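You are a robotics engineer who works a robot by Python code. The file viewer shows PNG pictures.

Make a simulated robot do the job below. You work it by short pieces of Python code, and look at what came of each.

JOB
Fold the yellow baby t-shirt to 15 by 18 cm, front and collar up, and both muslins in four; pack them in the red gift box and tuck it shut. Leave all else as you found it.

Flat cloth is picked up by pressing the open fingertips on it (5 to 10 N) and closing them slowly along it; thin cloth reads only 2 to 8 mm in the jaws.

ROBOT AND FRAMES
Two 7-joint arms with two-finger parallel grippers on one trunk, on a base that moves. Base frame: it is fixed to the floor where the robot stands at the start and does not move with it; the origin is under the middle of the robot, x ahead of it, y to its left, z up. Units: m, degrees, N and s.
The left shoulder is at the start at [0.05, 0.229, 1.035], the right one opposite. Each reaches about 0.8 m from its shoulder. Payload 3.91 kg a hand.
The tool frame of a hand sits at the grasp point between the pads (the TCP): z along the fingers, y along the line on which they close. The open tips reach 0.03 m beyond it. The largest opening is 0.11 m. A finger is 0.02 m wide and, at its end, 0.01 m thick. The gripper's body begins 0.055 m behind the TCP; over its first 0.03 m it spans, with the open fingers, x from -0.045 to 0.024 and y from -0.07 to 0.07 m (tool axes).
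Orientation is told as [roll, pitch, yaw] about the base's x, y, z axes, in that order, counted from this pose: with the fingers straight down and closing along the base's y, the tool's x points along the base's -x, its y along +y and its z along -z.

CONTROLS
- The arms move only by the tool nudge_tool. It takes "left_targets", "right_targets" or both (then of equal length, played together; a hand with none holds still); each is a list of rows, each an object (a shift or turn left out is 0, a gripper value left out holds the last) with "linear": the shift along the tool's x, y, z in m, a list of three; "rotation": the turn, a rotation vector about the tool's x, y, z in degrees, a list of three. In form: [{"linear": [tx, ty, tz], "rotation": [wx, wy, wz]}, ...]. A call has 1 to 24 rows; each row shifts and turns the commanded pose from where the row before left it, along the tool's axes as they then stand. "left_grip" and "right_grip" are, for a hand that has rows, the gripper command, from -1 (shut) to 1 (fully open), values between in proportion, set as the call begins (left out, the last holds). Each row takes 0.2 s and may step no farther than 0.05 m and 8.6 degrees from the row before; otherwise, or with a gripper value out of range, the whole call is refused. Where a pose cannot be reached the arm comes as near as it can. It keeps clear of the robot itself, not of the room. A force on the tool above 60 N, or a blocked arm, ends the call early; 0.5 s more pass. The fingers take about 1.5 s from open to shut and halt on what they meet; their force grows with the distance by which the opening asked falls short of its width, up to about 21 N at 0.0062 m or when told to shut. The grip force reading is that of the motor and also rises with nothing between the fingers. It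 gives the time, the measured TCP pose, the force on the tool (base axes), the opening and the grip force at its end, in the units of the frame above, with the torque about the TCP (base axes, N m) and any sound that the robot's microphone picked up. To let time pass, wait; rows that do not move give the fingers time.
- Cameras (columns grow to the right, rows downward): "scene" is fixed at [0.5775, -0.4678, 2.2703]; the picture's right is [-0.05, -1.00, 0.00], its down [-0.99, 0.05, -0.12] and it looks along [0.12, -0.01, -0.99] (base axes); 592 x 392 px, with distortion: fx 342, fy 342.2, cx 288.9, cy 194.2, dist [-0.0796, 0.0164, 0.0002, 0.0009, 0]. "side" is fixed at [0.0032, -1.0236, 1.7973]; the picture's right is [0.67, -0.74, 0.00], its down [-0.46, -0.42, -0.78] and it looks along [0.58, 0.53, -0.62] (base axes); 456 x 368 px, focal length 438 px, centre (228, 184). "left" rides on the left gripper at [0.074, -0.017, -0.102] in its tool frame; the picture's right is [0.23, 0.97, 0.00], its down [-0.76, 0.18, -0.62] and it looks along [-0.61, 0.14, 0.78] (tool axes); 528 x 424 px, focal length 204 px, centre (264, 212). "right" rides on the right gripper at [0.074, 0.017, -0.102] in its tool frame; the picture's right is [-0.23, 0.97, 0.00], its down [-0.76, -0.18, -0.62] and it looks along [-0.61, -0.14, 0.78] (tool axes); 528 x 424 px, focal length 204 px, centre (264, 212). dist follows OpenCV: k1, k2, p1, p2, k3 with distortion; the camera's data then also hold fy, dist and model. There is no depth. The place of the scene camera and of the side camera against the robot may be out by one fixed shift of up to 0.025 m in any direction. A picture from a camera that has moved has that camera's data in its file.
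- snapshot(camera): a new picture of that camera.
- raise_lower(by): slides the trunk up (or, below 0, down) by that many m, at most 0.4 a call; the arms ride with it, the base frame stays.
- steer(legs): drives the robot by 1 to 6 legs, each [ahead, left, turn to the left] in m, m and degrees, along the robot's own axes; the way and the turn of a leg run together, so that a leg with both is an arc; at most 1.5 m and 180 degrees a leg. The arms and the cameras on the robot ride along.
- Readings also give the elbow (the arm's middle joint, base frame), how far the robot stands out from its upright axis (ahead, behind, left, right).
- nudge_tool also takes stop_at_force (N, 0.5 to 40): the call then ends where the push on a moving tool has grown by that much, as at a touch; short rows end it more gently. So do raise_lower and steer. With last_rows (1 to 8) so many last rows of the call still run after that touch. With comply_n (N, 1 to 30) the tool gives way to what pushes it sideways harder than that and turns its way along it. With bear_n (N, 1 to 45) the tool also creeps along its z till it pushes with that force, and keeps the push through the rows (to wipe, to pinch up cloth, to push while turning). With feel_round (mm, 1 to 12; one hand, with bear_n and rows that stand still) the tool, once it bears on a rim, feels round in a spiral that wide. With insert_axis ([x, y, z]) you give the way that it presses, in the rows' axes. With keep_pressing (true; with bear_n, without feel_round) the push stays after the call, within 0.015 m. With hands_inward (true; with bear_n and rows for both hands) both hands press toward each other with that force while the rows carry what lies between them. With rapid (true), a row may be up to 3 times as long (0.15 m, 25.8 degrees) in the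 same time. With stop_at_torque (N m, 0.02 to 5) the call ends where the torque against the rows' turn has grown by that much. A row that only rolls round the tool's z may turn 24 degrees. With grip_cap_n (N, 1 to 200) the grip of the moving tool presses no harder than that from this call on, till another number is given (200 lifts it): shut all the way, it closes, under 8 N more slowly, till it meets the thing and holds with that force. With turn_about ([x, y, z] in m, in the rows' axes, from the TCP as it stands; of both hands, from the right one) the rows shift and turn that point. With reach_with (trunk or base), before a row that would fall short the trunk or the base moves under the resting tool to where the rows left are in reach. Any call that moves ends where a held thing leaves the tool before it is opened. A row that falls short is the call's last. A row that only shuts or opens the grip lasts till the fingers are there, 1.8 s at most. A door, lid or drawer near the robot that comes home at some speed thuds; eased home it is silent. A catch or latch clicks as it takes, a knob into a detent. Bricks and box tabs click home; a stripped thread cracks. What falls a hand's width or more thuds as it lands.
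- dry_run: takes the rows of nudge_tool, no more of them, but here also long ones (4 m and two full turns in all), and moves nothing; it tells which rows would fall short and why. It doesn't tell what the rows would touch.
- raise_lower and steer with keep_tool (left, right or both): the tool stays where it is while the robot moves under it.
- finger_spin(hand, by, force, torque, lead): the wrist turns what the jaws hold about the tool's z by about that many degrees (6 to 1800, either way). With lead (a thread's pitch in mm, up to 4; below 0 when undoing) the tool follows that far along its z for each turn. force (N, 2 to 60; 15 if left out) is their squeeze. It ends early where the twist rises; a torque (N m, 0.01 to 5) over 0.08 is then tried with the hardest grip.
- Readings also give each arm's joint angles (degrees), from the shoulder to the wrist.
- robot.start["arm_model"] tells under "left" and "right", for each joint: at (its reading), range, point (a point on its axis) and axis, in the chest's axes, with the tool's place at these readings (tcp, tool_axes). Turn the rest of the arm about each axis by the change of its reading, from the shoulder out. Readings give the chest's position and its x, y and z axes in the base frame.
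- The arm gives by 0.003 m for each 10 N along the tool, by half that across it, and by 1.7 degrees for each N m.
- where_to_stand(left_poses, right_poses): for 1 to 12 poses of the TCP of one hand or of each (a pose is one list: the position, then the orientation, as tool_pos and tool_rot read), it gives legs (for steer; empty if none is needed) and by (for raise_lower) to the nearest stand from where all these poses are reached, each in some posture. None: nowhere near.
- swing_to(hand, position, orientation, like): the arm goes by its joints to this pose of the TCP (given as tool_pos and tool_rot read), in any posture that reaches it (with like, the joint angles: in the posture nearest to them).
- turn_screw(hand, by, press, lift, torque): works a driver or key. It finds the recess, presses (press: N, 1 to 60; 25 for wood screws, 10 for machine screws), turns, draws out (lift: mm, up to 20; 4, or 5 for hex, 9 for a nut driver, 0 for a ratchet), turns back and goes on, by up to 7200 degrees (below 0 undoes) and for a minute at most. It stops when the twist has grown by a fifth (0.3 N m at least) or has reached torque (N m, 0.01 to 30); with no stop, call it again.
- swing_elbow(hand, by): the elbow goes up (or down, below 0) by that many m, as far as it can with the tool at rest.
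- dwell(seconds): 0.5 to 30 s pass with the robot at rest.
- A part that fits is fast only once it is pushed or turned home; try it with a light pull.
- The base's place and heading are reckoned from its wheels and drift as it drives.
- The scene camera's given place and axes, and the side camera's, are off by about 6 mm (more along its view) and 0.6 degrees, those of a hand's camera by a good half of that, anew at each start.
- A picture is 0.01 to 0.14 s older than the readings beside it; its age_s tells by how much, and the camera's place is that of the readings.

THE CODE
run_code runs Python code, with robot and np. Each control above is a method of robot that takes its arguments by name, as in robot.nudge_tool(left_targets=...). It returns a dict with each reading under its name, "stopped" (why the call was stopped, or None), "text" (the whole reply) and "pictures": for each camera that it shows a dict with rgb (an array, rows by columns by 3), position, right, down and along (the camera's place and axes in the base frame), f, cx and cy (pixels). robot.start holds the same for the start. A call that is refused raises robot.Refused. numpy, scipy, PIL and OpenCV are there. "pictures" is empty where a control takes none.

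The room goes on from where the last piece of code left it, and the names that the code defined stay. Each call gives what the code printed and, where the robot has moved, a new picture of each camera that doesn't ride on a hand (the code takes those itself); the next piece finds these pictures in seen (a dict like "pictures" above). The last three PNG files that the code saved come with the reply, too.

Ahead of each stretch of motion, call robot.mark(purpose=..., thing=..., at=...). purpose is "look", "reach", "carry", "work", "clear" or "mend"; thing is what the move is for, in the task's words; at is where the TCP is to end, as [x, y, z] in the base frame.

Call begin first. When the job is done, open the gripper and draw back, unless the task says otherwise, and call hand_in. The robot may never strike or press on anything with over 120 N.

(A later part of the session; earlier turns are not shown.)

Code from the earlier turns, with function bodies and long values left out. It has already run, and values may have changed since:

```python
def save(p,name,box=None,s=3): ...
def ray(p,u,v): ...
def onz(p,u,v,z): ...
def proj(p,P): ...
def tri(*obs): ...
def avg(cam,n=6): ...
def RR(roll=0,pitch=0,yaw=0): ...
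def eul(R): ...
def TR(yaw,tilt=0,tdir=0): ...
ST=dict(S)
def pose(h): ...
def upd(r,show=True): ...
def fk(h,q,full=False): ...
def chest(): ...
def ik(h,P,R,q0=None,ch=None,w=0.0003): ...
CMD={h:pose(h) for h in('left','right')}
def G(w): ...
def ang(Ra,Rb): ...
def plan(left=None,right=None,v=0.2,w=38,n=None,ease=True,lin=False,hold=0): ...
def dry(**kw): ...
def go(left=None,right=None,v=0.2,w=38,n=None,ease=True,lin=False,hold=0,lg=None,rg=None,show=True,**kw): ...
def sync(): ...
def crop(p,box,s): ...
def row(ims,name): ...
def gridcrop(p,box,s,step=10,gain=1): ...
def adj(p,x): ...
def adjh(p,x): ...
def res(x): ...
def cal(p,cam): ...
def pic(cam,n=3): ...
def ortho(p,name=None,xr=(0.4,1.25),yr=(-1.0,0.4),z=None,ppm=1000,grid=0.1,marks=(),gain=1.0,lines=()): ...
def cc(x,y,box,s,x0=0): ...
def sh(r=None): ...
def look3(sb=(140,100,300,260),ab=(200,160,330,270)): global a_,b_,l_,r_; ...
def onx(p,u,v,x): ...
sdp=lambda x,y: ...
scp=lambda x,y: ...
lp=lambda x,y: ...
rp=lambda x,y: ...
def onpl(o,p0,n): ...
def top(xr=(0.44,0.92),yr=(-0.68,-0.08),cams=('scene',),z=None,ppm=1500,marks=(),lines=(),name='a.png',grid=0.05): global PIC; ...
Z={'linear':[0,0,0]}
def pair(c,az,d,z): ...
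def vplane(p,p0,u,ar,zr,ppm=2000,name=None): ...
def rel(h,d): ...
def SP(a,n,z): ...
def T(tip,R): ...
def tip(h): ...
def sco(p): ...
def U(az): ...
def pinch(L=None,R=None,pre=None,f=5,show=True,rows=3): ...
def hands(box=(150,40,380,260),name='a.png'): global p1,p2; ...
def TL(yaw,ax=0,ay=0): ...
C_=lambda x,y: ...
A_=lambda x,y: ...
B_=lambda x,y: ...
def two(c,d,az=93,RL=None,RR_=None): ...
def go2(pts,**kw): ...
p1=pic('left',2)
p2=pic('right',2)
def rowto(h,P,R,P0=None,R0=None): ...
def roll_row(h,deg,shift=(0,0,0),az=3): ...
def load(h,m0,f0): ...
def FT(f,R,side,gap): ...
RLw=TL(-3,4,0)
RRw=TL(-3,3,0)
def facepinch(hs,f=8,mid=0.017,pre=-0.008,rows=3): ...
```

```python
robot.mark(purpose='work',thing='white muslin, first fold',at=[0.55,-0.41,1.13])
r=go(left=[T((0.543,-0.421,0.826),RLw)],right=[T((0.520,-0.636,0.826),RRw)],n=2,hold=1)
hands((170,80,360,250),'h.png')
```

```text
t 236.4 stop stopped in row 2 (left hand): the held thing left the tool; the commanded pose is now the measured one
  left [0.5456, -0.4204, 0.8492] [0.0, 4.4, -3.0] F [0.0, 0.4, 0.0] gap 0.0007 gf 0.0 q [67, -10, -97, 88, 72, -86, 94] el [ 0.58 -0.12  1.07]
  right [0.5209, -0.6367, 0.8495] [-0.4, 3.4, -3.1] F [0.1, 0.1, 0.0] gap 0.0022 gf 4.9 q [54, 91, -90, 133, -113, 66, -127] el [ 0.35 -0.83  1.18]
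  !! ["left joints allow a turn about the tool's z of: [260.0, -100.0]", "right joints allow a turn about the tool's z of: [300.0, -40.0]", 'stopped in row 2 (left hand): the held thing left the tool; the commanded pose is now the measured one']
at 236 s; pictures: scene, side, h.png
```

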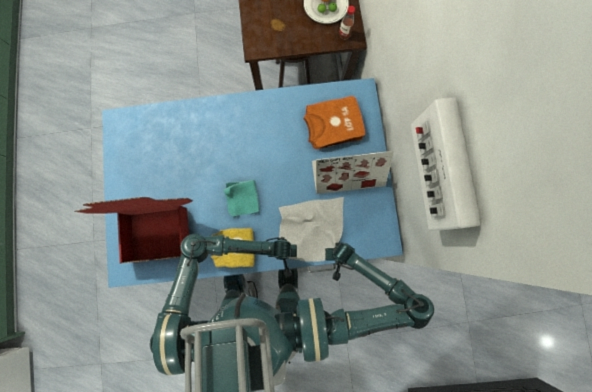

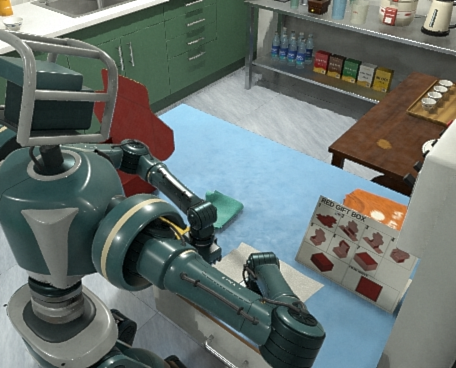

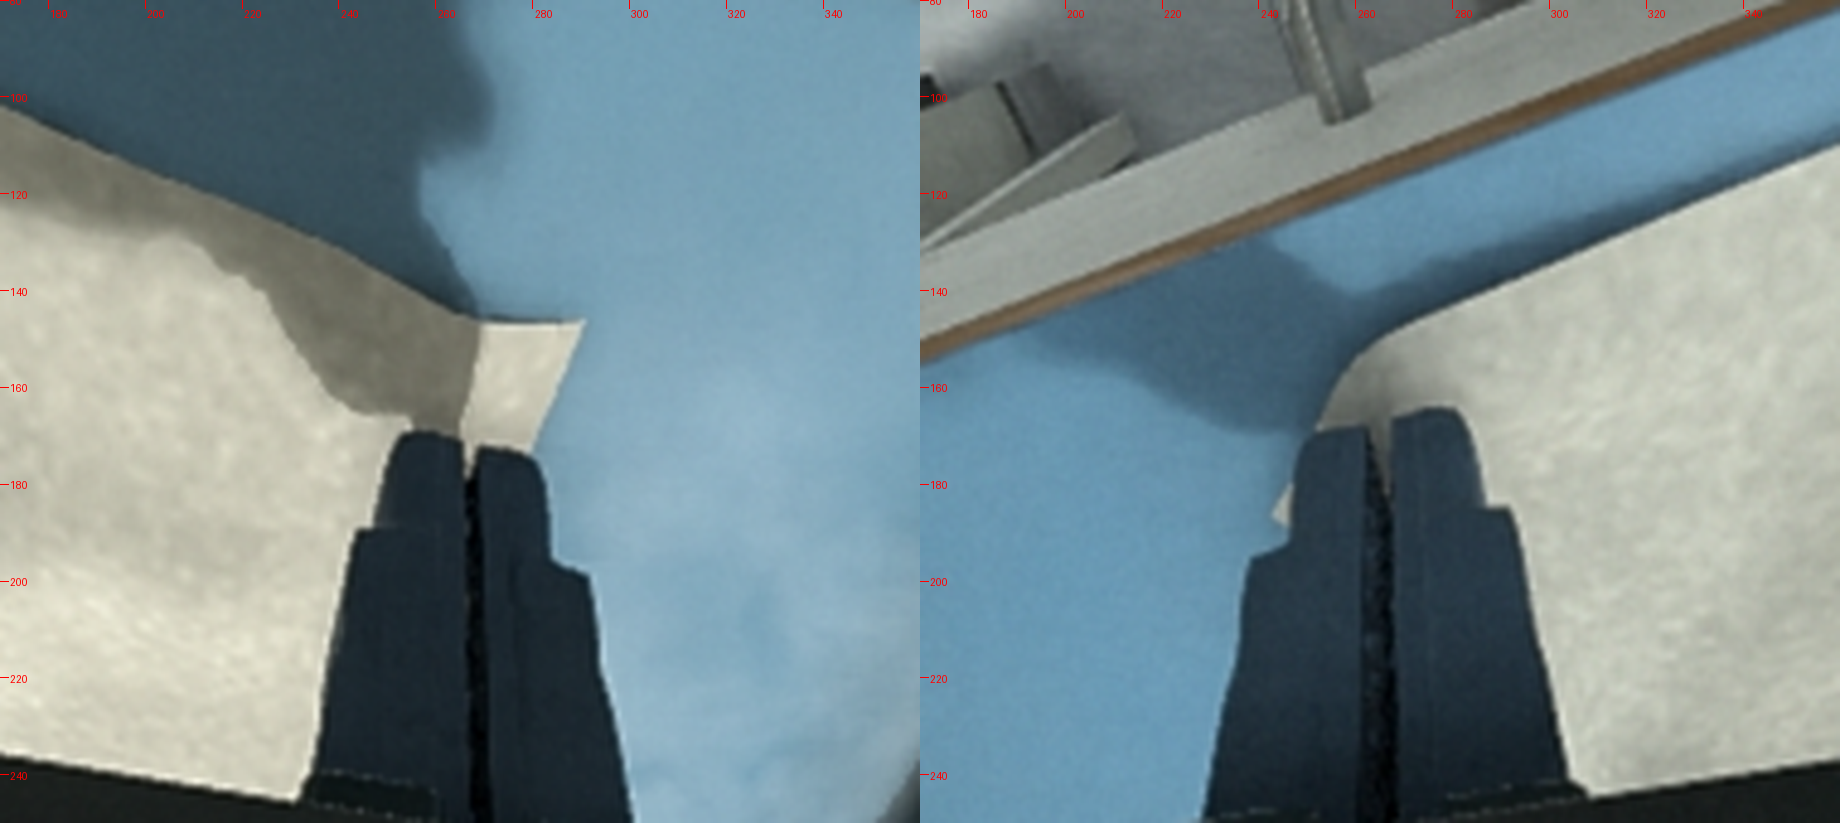

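```python
print(onz(p1,290.5,146,0.803),onz(p1,280,172,0.803),tip('left'),tip('right'))
top((0.47,0.62),(-0.70,-0.36),('left','scene'),z=0.802,ppm=2700,name='t.png',grid=0.01)
row([gridcrop(pic('left',3),(0,0,330,280),3,20,1.0),gridcrop(pic('right',3),(200,0,528,280),3,20,1.0)],'h.png')
```

```text
[ 0.52161592 -0.4028162   0.803     ] [ 0.54341257 -0.40600593  0.803     ] [ 0.54330158 -0.42027955  0.81928842] [ 0.51911213 -0.63681292  0.81955353]
at 236 s; pictures: t.png, h.png
```

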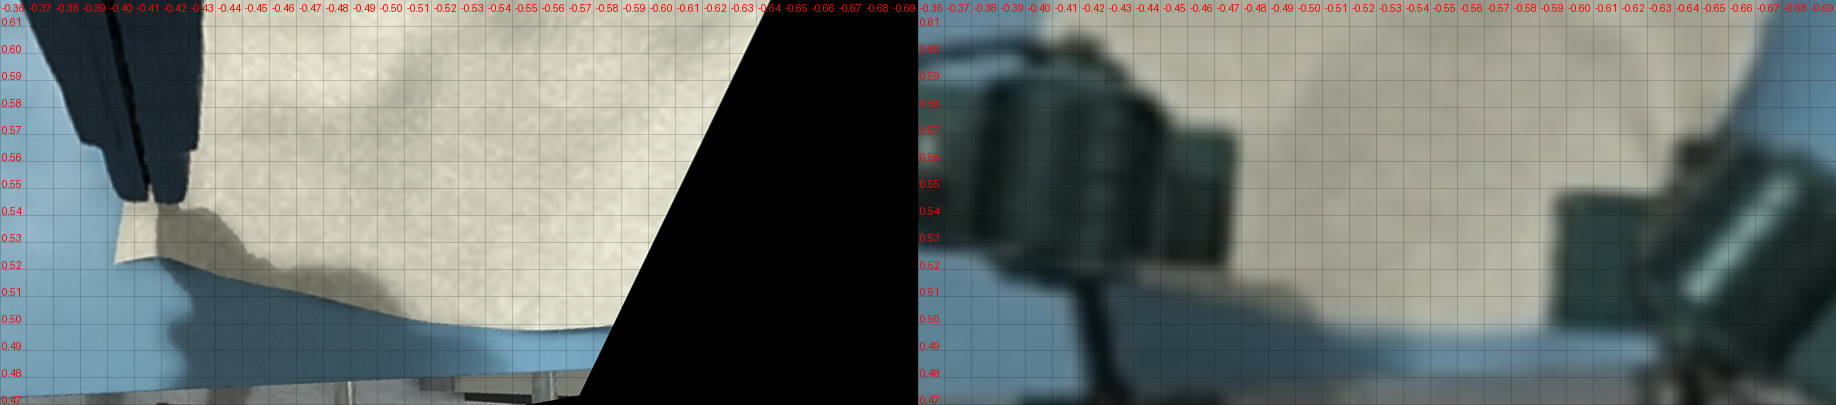

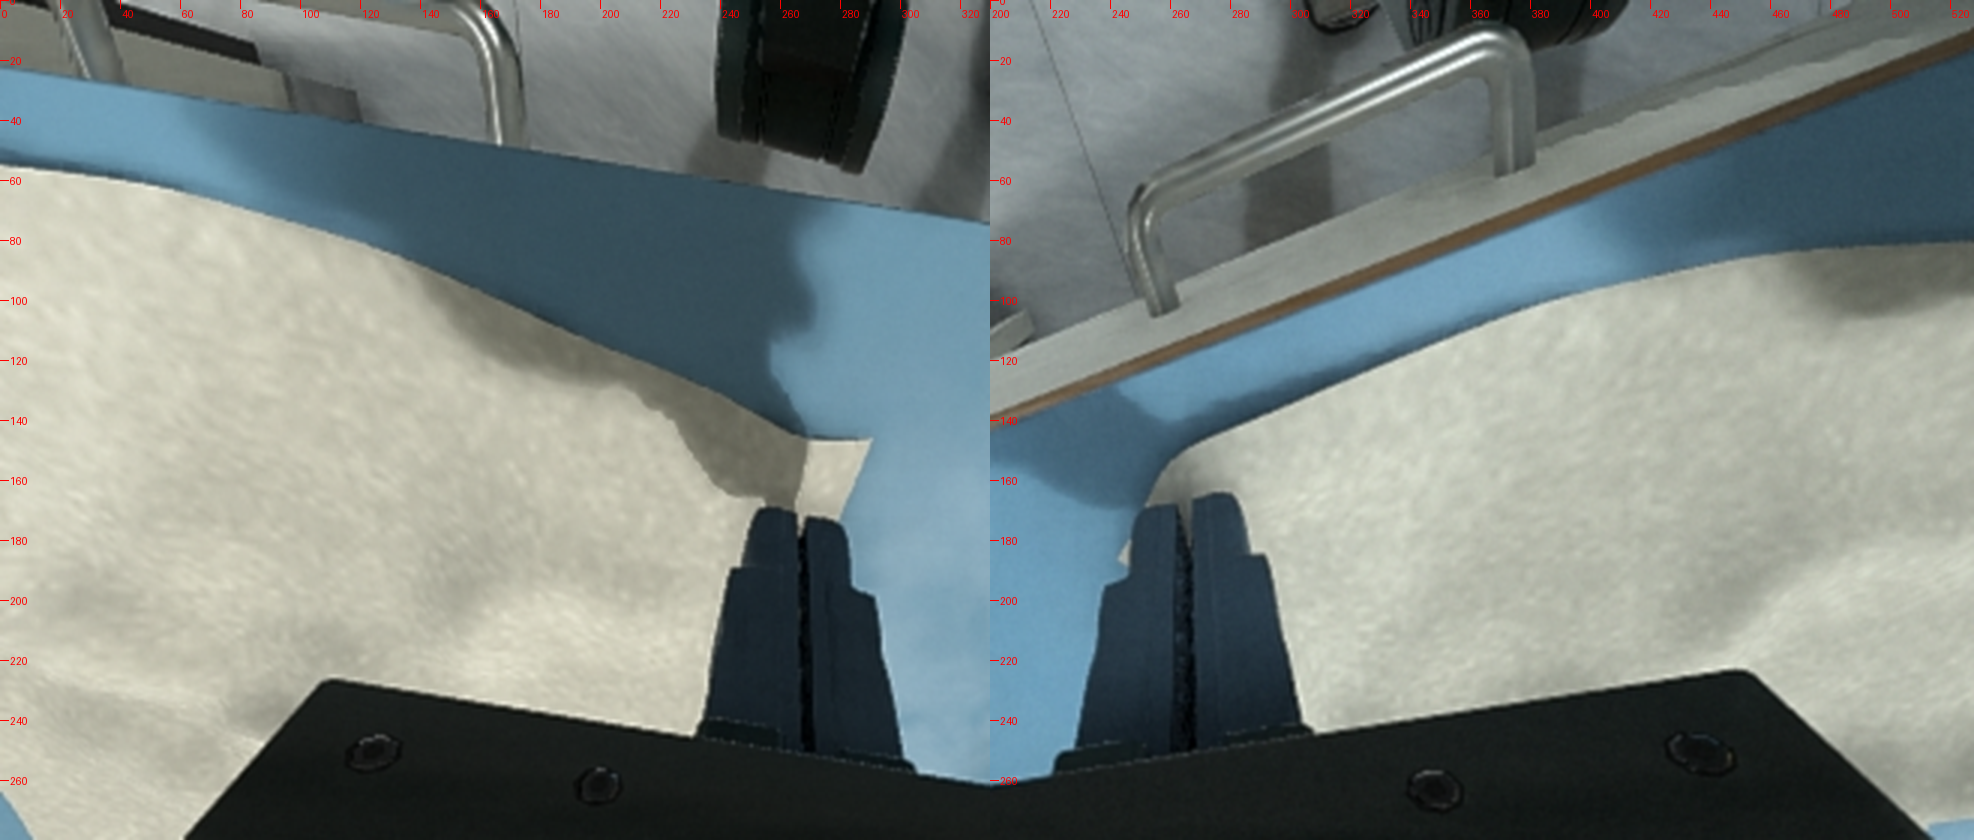

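```python
robot.mark(purpose='mend',thing='white muslin',at=[0.534,-0.425,0.831])
RLw=TL(-6,0,-0.5)
go(left=[T((0.538,-0.421,0.817),RLw),T((0.533,-0.422,0.806),RLw)],right=[CMD['right'][0]],n=3,lg=0.033,rg=0,show=True)
r=pinch(L=U(-96)*0.009,pre={'left':[0,0,-0.004]},f=7)
print(tip('left'))
hands((170,80,360,250),'h.png')
```

```text
t 237.4 stop None
  left [0.5335, -0.4226, 0.8362] [0.6, -0.1, -6.1] F [0.0, 0.2, 0.2] gap 0.0328 gf 0.1 q [67, -11, -101, 90, 67, -85, 96] el [ 0.58 -0.13  1.06]
  right [0.521, -0.6367, 0.8497] [-0.4, 3.4, -3.1] F [0.0, 0.0, -0.2] gap 0.0022 gf 5.0 q [54, 91, -90, 133, -113, 67, -127] el [ 0.35 -0.83  1.18]
  !! ["left joints allow a turn about the tool's z of: [270.0, -100.0]", "right joints allow a turn about the tool's z of: [300.0, -40.0]"]
t 239.4 stop None
  left [0.5313, -0.4326, 0.831] [0.7, 0.2, -6.2] F [-0.2, 0.6, 6.2] gap 0.0022 gf 8.6 q [66, -13, -101, 88, 67, -85, 95] el [ 0.57 -0.14  1.06]
  right [0.5208, -0.6364, 0.8496] [-0.3, 3.4, -3.1] F [0.0, 0.8, -0.3] gap 0.0022 gf 4.5 q [54, 91, -90, 133, -113, 66, -127] el [ 0.35 -0.83  1.18]
  !! ["left joints allow a turn about the tool's z of: [270.0, -100.0]"]
[ 0.53123548 -0.43222432  0.80100242]
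at 240 s; pictures: scene, side, h.png
```

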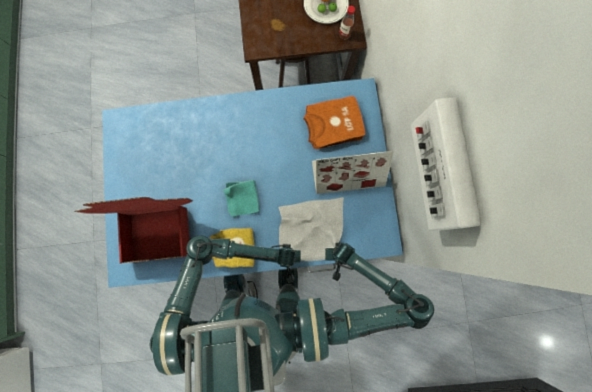

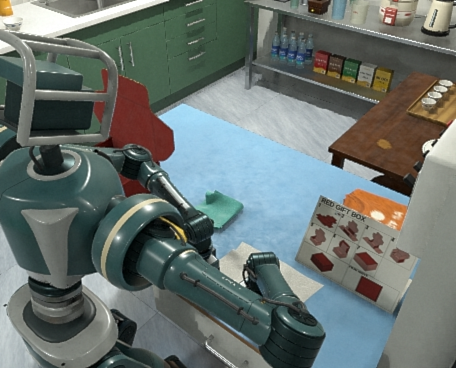

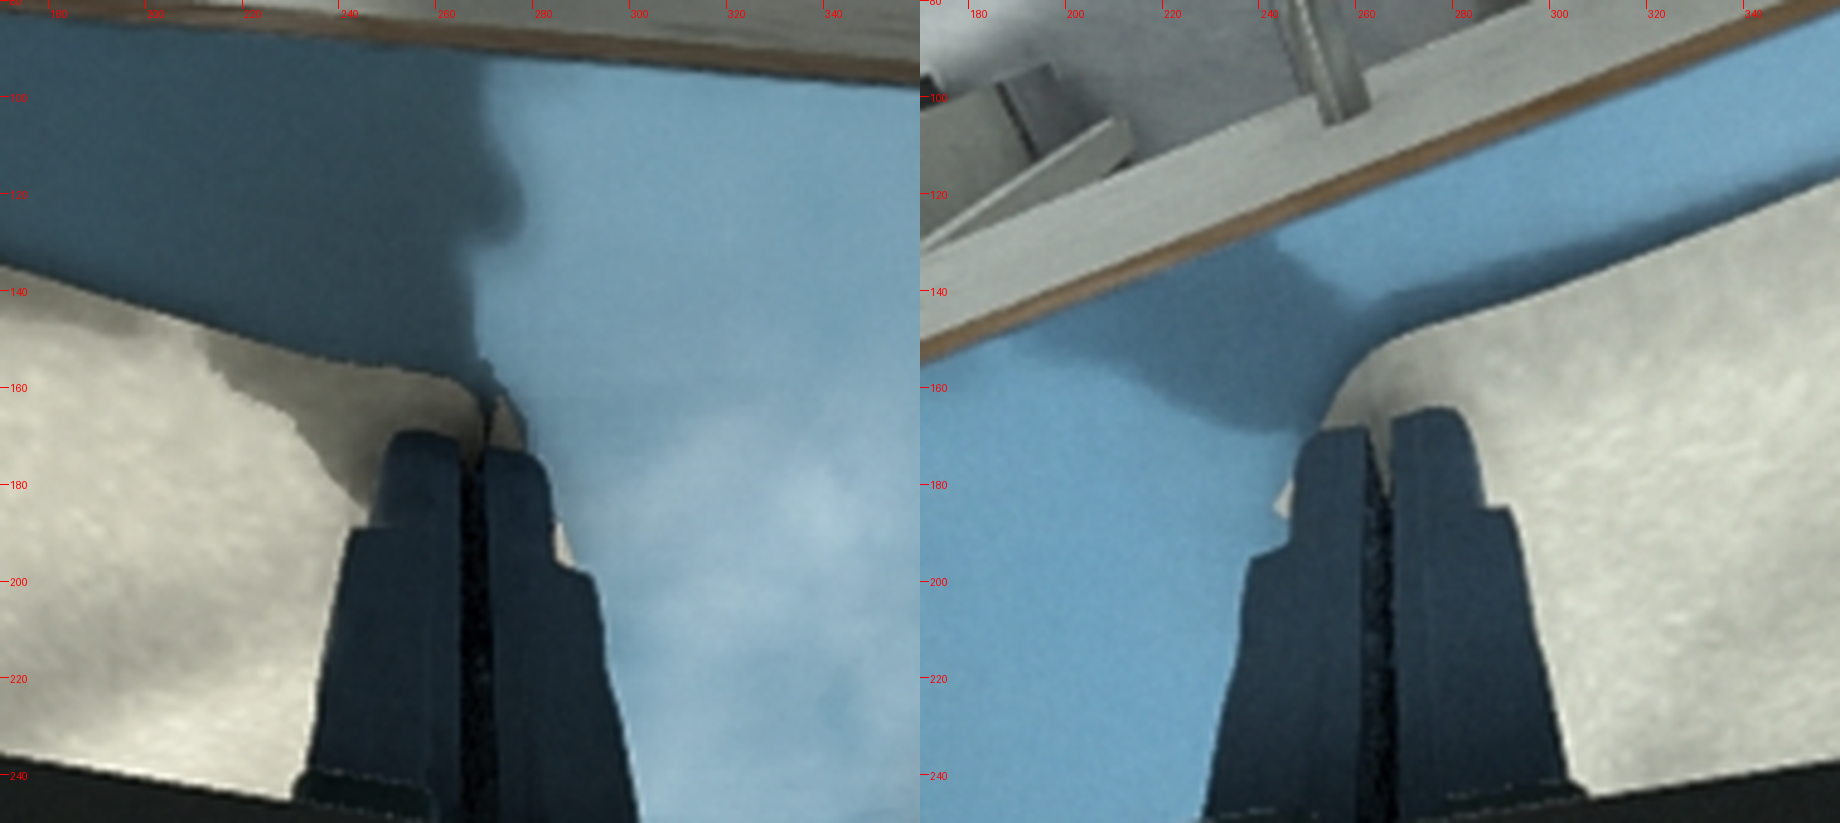

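```python
print(G(0))
robot.mark(purpose='work',thing='white muslin, first fold',at=[0.55,-0.41,1.13])
r=go(left=[T((0.533,-0.432,0.812),RLw)],n=2,hold=1,lg=0,grip_cap_n=21)
print(r['text'][-900:])
hands((170,80,360,250),'h.png')
```

```text
-1.0
t 240.4 stop None
  left [0.5335, -0.4313, 0.8402] [0.2, -0.1, -5.8] F [0.0, -0.9, 0.1] gap 0.0022 gf 8.6 q [66, -12, -100, 89, 67, -86, 96] el [ 0.57 -0.14  1.06]
  right [0.5209, -0.6365, 0.8496] [-0.3, 3.4, -3.1] F [0.0, 1.1, -0.4] gap 0.0022 gf 4.8 q [54, 91, -90, 133, -113, 66, -127] el [ 0.35 -0.83  1.18]
  !! ["left joints allow a turn about the tool's z of: [270.0, -100.0]"]
.4
left_tool_pos: [0.5335, -0.4313, 0.8402]
left_tool_rot: [0.2, -0.1, -5.8]
left_ft_force: [0.0, -0.9, 0.1]
left_moment: [-0.07, 0.0, 0.0]
left_finger_gap: 0.0022
left_finger_force: 8.6
left_joint angles: [66.4, -12.4, -100.1, 89.1, 66.9, -85.5, 95.8]
left_elbow: [0.5749, -0.1359, 1.063]
right_tool_pos: [0.5209, -0.6365, 0.8496]
right_tool_rot: [-0.3, 3.4, -3.1]
right_ft_force: [0.0, 1.1, -0.4]
right_moment: [0.05, 0.0, 0.01]
right_finger_gap: 0.0022
right_finger_force: 4.8
right_joint angles: [54.1, 91.1, -89.8, 133.0, -112.8, 66.5, -127.3]
right_elbow: [0.3502, -0.8311, 1.177]
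left joints allow a turn about the tool's z of: [270.0, -100.0]
trunk travel left (down, up): [-0.405, 0.098]
robot x, y, heading: [0.2617, -0.2946, 2.8]
stands out: [0.39, 0.3, 0.3, 0.6]
chest position: [0.2609, -0.2956, 1.1855]
chest axes: [[0.9987, 0.0513, 0.0], [-0.0513, 0.9987, 0.0001], [0.0, -0.0001, 1.0]]
at 240 s; pictures: scene, side, h.png
```

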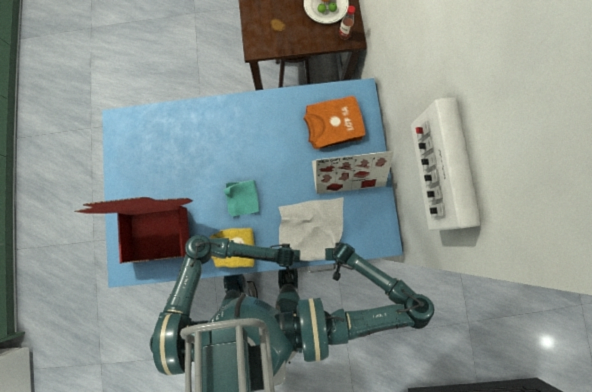

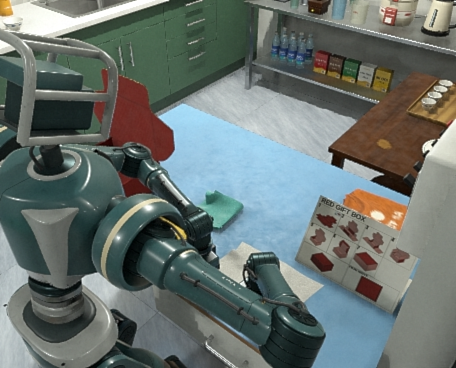

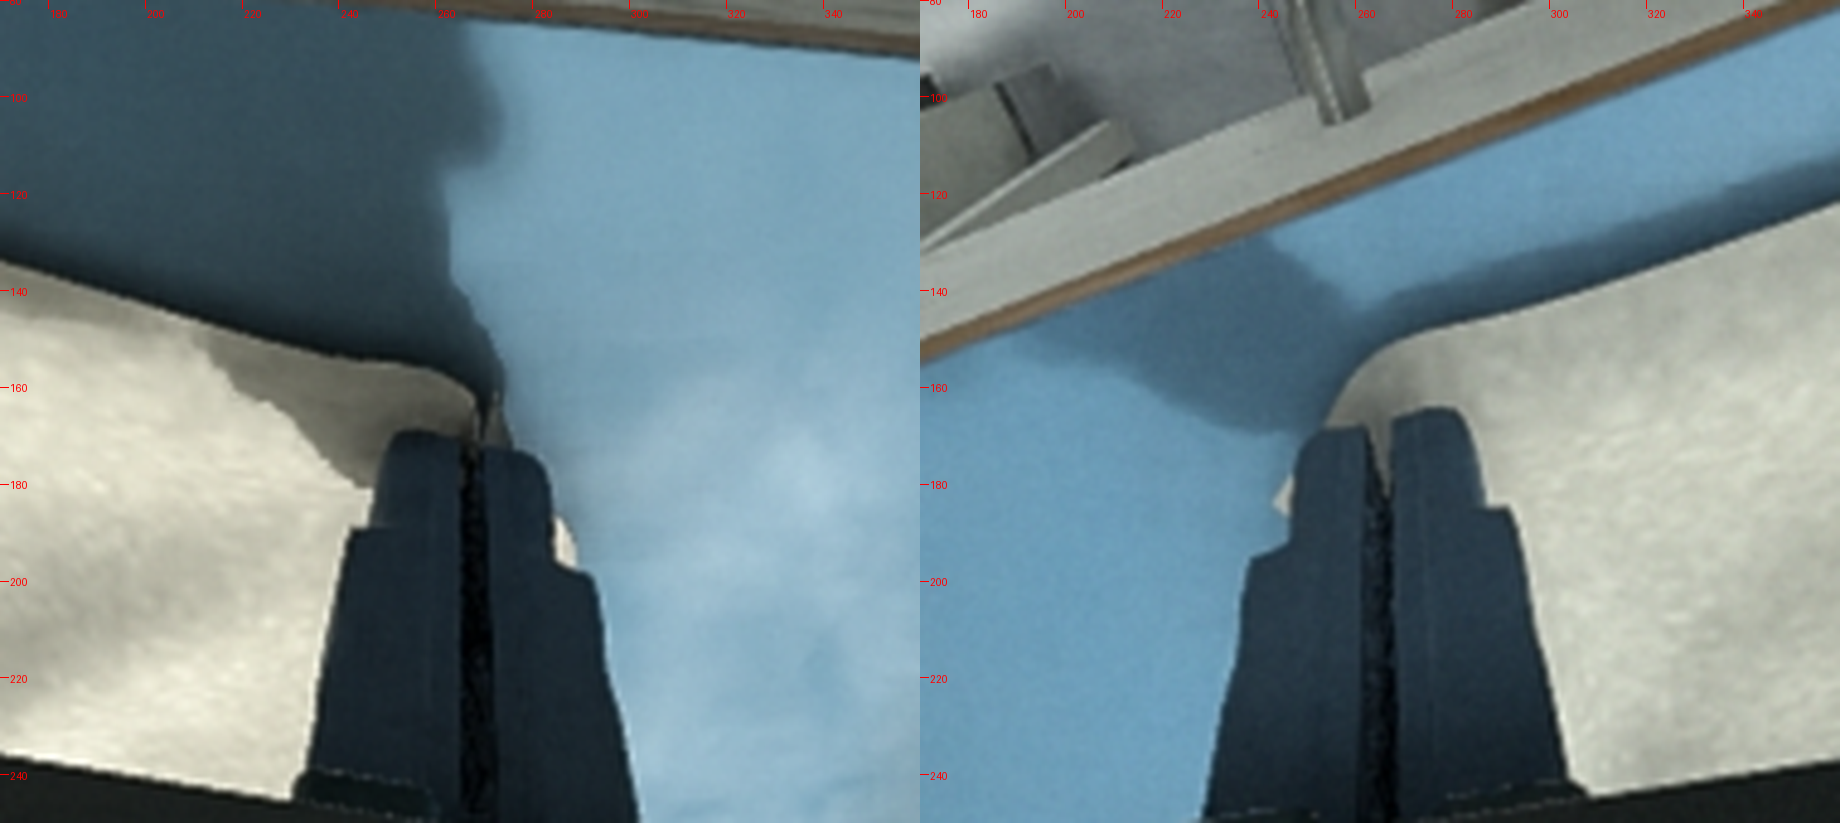

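```python
pts=[two((0.535,-0.532,0.87),0.2035,az=87,RL=TL(-5,0,0),RR_=TL(-2,3,0)),
     two((0.565,-0.518,0.98),0.2035,az=90,RL=TL(-2,0,0),RR_=TL(1,3,0)),
     two((0.565,-0.505,1.085),0.2035,az=93,RL=TL(1,0,0),RR_=TL(4,3,0))]
print(ik('left',*pts[-1][0]),ik('right',*pts[-1][1]))
r=go2(pts,v=0.15)
if r:
    hands((0,0,528,300),'h.png')
    b_=pic('side',4)
    row([vplane(b_,[0.565,0,0],[0.052,-0.9986,0],(0.3,0.72),(0.78,1.14),ppm=2000),gridcrop(pic('scene',3),(250,180,370,280),7)],'b.png')
```

```text
(array([  92.,  -11.,  -70.,   94.,   94., -110.,  104.]), 0.0, 0.0, array([ 0.6 , -0.12,  1.2 ])) (array([  91.,   81.,  -64.,  129.,  -70.,  112., -129.]), 0.0, 0.0, array([ 0.4 , -0.82,  1.2 ]))
dry 9 rows: every row is in reach
t 243.0 stop None
  left [0.5594, -0.4037, 1.115] [0.0, -0.1, 0.8] F [0.0, 0.1, 0.0] gap 0.0022 gf 9.2 q [103, -8, -79, 94, 104, -98, 102] el [ 0.6  -0.11  1.26]
  right [0.5723, -0.6066, 1.1157] [0.1, 2.8, 4.0] F [-0.1, -0.1, -0.2] gap 0.0022 gf 4.7 q [85, 81, -57, 129, -70, 113, -128] el [ 0.41 -0.82  1.19]
  !! ["left joints allow a turn about the tool's z of: [270.0, -100.0]", "right joints allow a turn about the tool's z of: [300.0, -40.0]"]
at 244 s; pictures: scene, side, h.png, b.png
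```

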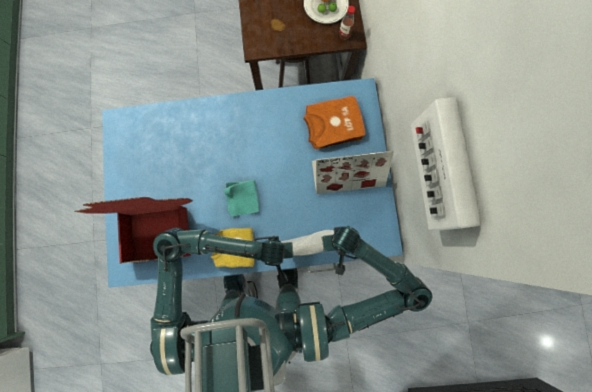

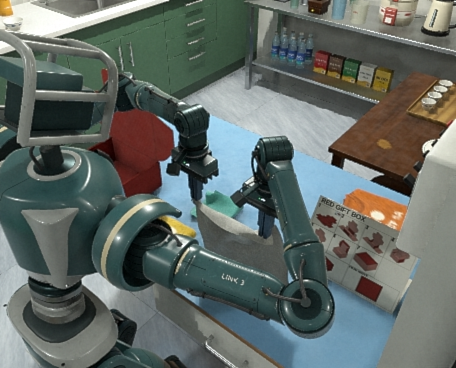

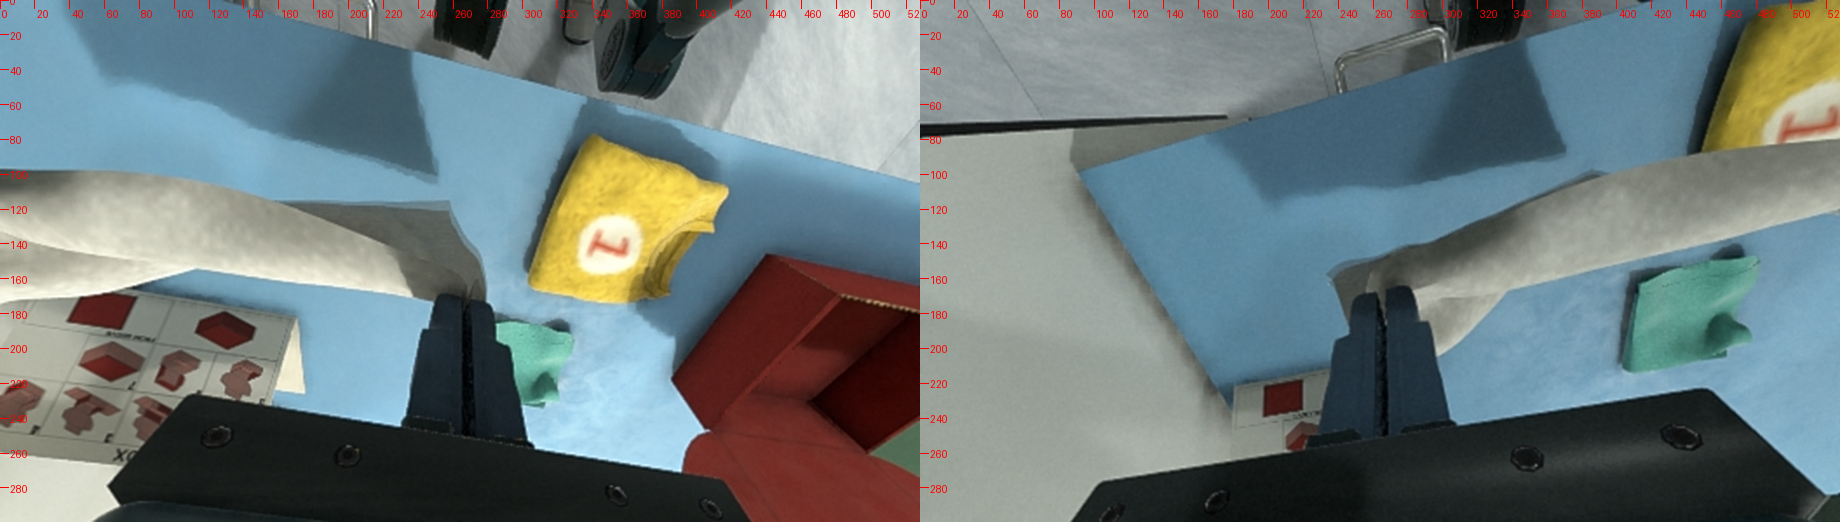

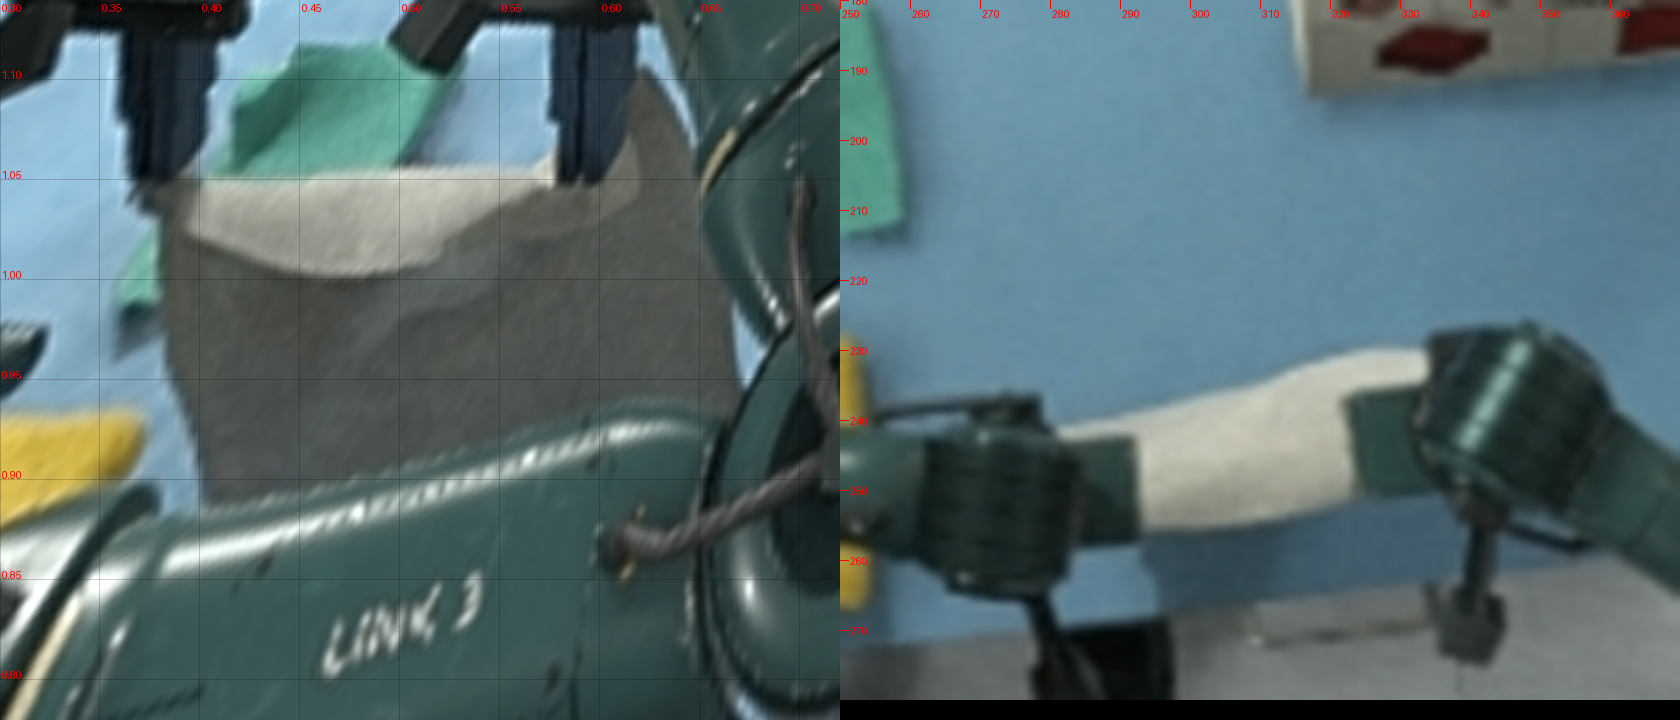

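```python
row([gridcrop(p1,(120,80,320,200),4.6,10,1.2),gridcrop(p2,(210,80,430,200),4.2,10,1.2)],'h.png')
for z in (0.82,0.84,0.86): print(z,'BL',onz(p1,257,116,z).round(3),onz(p2,388,97,z).round(3),'BR',onz(p2,234,157,z).round(3),onz(p1,160,117,z).round(3))
```

```text
0.82 BL [ 0.584 -0.411  0.82 ] [ 0.585 -0.405  0.82 ] BR [ 0.646 -0.689  0.82 ] [ 0.629 -0.583  0.82 ]
0.84 BL [ 0.579 -0.412  0.84 ] [ 0.581 -0.415  0.84 ] BR [ 0.639 -0.684  0.84 ] [ 0.621 -0.574  0.84 ]
0.86 BL [ 0.574 -0.412  0.86 ] [ 0.577 -0.425  0.86 ] BR [ 0.632 -0.68   0.86 ] [ 0.614 -0.566  0.86 ]
at 244 s; pictures: h.png
```

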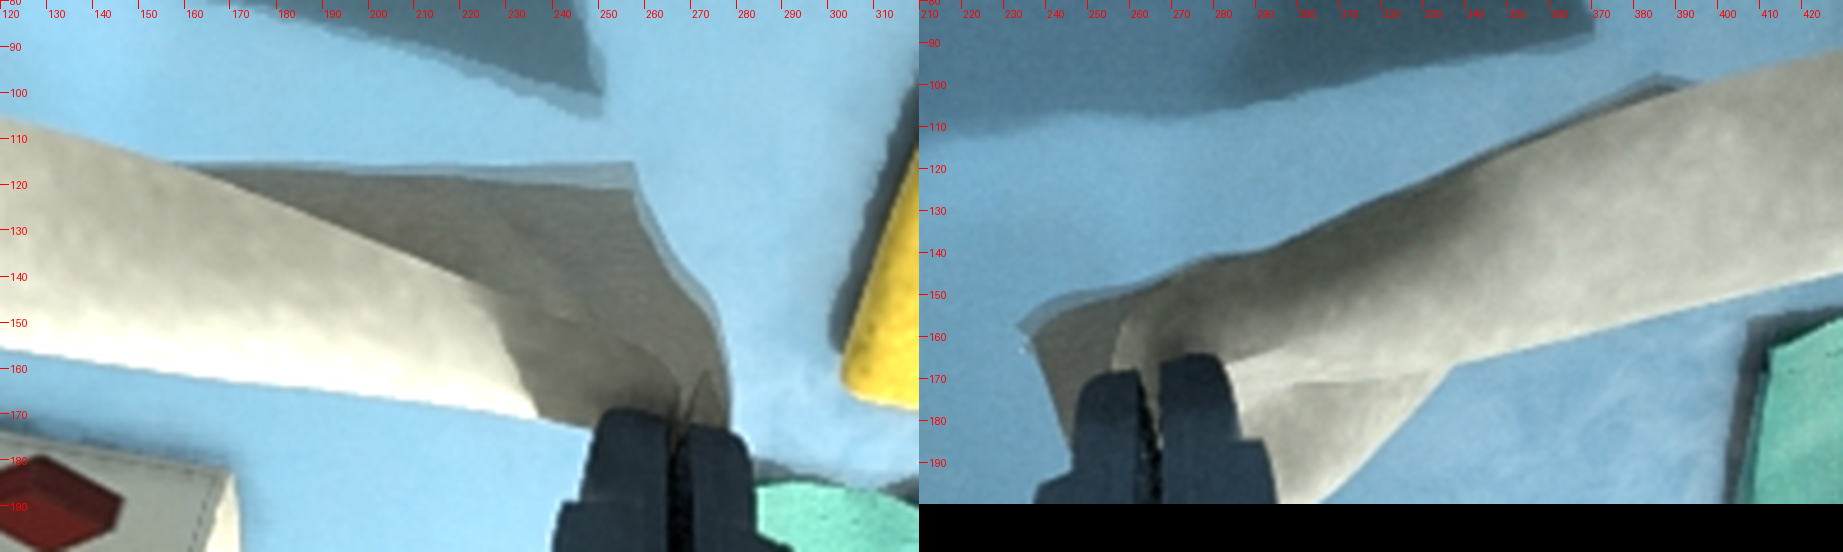

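```python
RLw=TL(1,0,0);RRw=TL(4,26,0)
pts=[two((0.562,-0.478,1.072),0.2035,az=92,RL=RLw,RR_=RRw)]
r=go2(pts,v=0.06,w=22,hold=2)
if r:
    p1=pic('left',1);p2=pic('right',1)
    row([gridcrop(p1,(60,40,330,220),3.4,10,1.2),gridcrop(p2,(180,40,480,280),3.1,10,1.2)],'h.png')
    b_=pic('side',2)
    row([vplane(b_,[0.565,0,0],[0.052,-0.9986,0],(0.3,0.72),(0.78,1.14),ppm=2000),gridcrop(pic('scene',2),(250,180,370,280),7)],'b.png')
```

```text
dry 5 rows: every row is in reach
t 246.5 stop None
  left [0.5584, -0.3763, 1.1014] [0.0, -0.1, 1.2] F [0.1, 0.1, 0.0] gap 0.0022 gf 7.7 q [101, -3, -80, 101, 103, -97, 104] el [ 0.6  -0.08  1.25]
  right [0.5786, -0.5796, 1.0981] [2.0, 26.0, 4.2] F [-0.6, -0.3, -0.1] gap 0.0022 gf 4.9 q [104, 69, -90, 117, -57, 115, -126] el [ 0.46 -0.8   1.21]
  !! ["left joints allow a turn about the tool's z of: [270.0, -70.0]", "right joints allow a turn about the tool's z of: [310.0, -40.0]"]
at 247 s; pictures: scene, side, h.png, b.png
```

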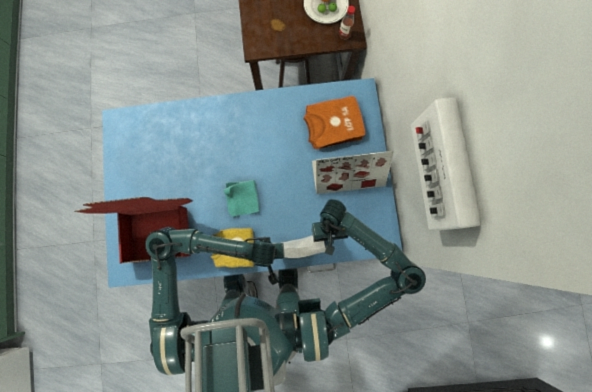

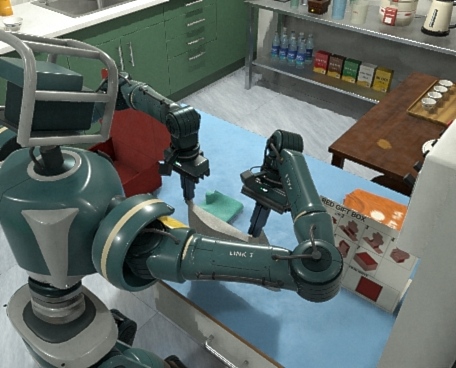

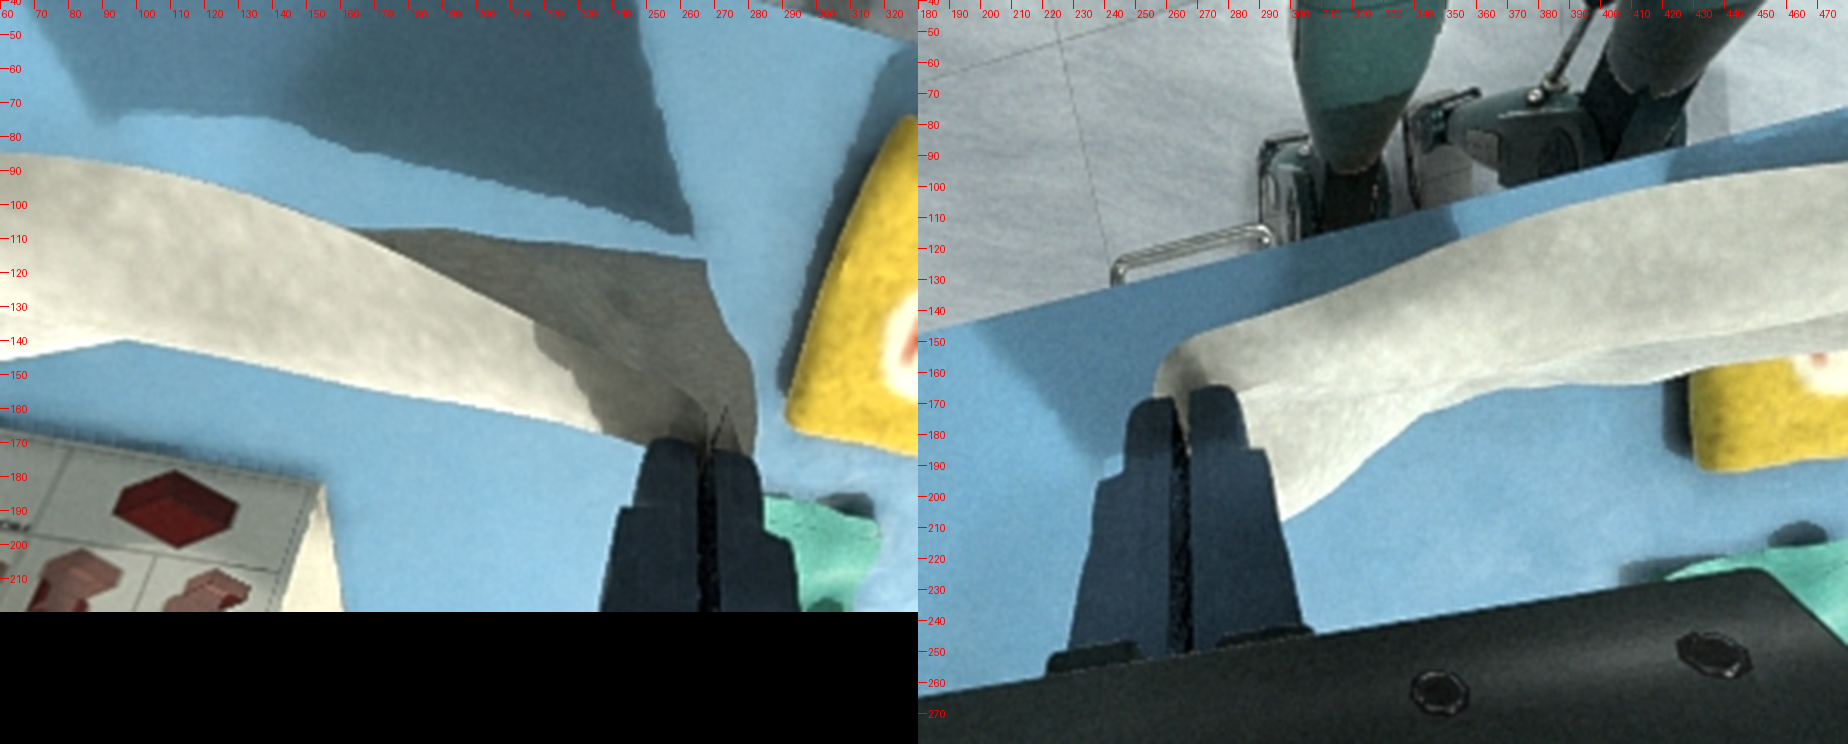

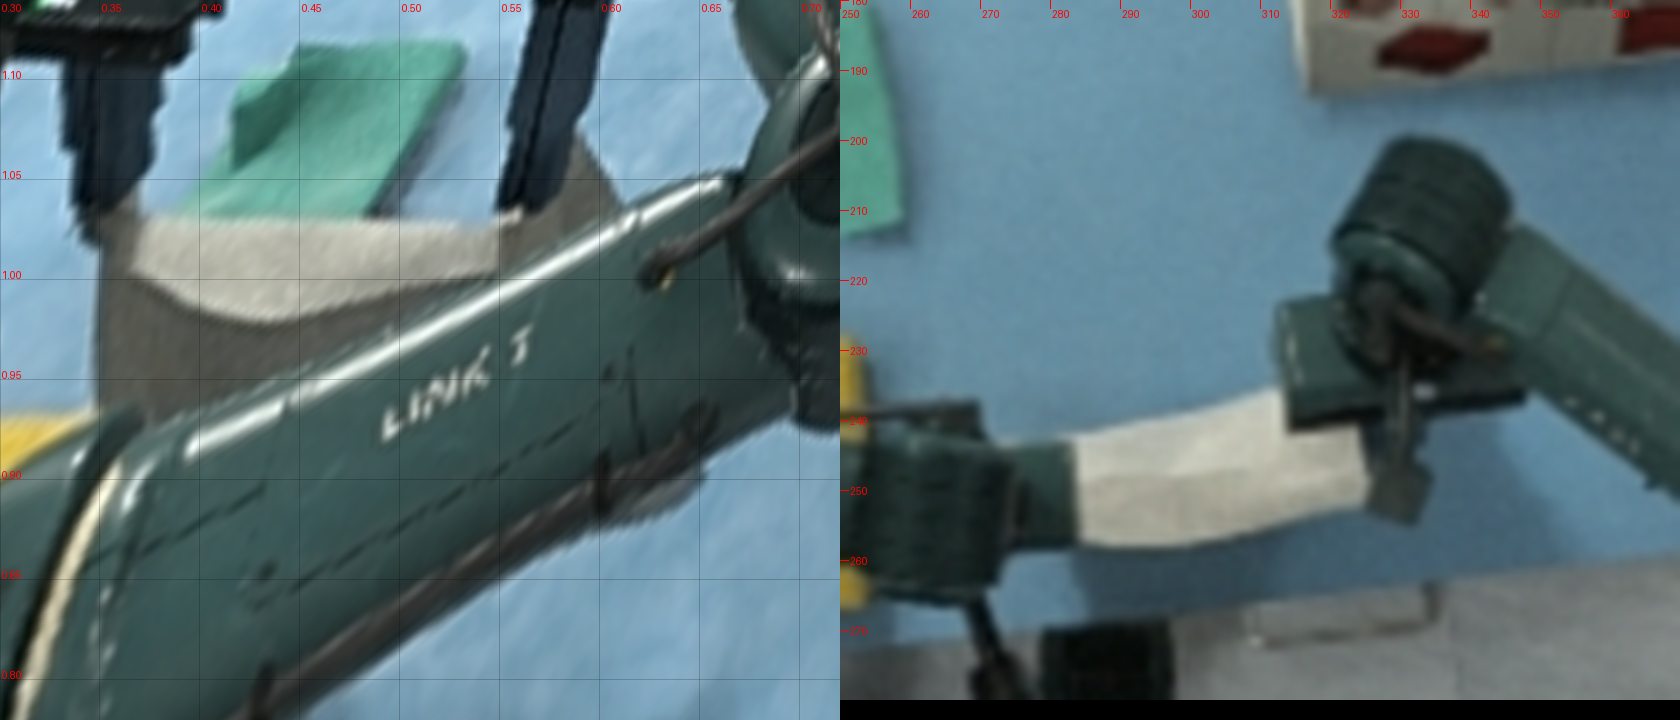

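```python
pts=[two((0.598,-0.476,1.060),0.2035,az=92,RL=RLw,RR_=RRw),
     two((0.640,-0.474,1.025),0.2035,az=92,RL=RLw,RR_=TL(4,24,0)),
     two((0.682,-0.472,0.975),0.2035,az=92,RL=RLw,RR_=TL(4,20,0)),
     two((0.700,-0.471,0.925),0.2035,az=92,RL=RLw,RR_=TL(4,14,0))]
r=go2(pts,v=0.10)
if r:
    hands((0,0,528,300),'h.png')
    top((0.52,0.84),(-0.70,-0.28),('scene','side'),z=0.803,ppm=2200,name='t.png')
```

```text
dry 7 rows: every row is in reach
t 249.7 stop None
  left [0.6958, -0.3694, 0.9546] [0.1, 0.1, 1.1] F [0.0, 0.2, 0.2] gap 0.0022 gf 7.8 q [87, -3, -94, 77, 88, -86, 78] el [ 0.61 -0.08  1.17]
  right [0.7104, -0.5727, 0.9535] [0.9, 14.0, 4.4] F [-0.2, -0.1, 0.0] gap 0.0022 gf 4.8 q [91, 56, -100, 96, -81, 92, -142] el [ 0.52 -0.76  1.18]
  !! ["left joints allow a turn about the tool's z of: [250.0, -90.0]", "right joints allow a turn about the tool's z of: [310.0, -30.0]"]
at 250 s; pictures: scene, side, h.png, t.png
```

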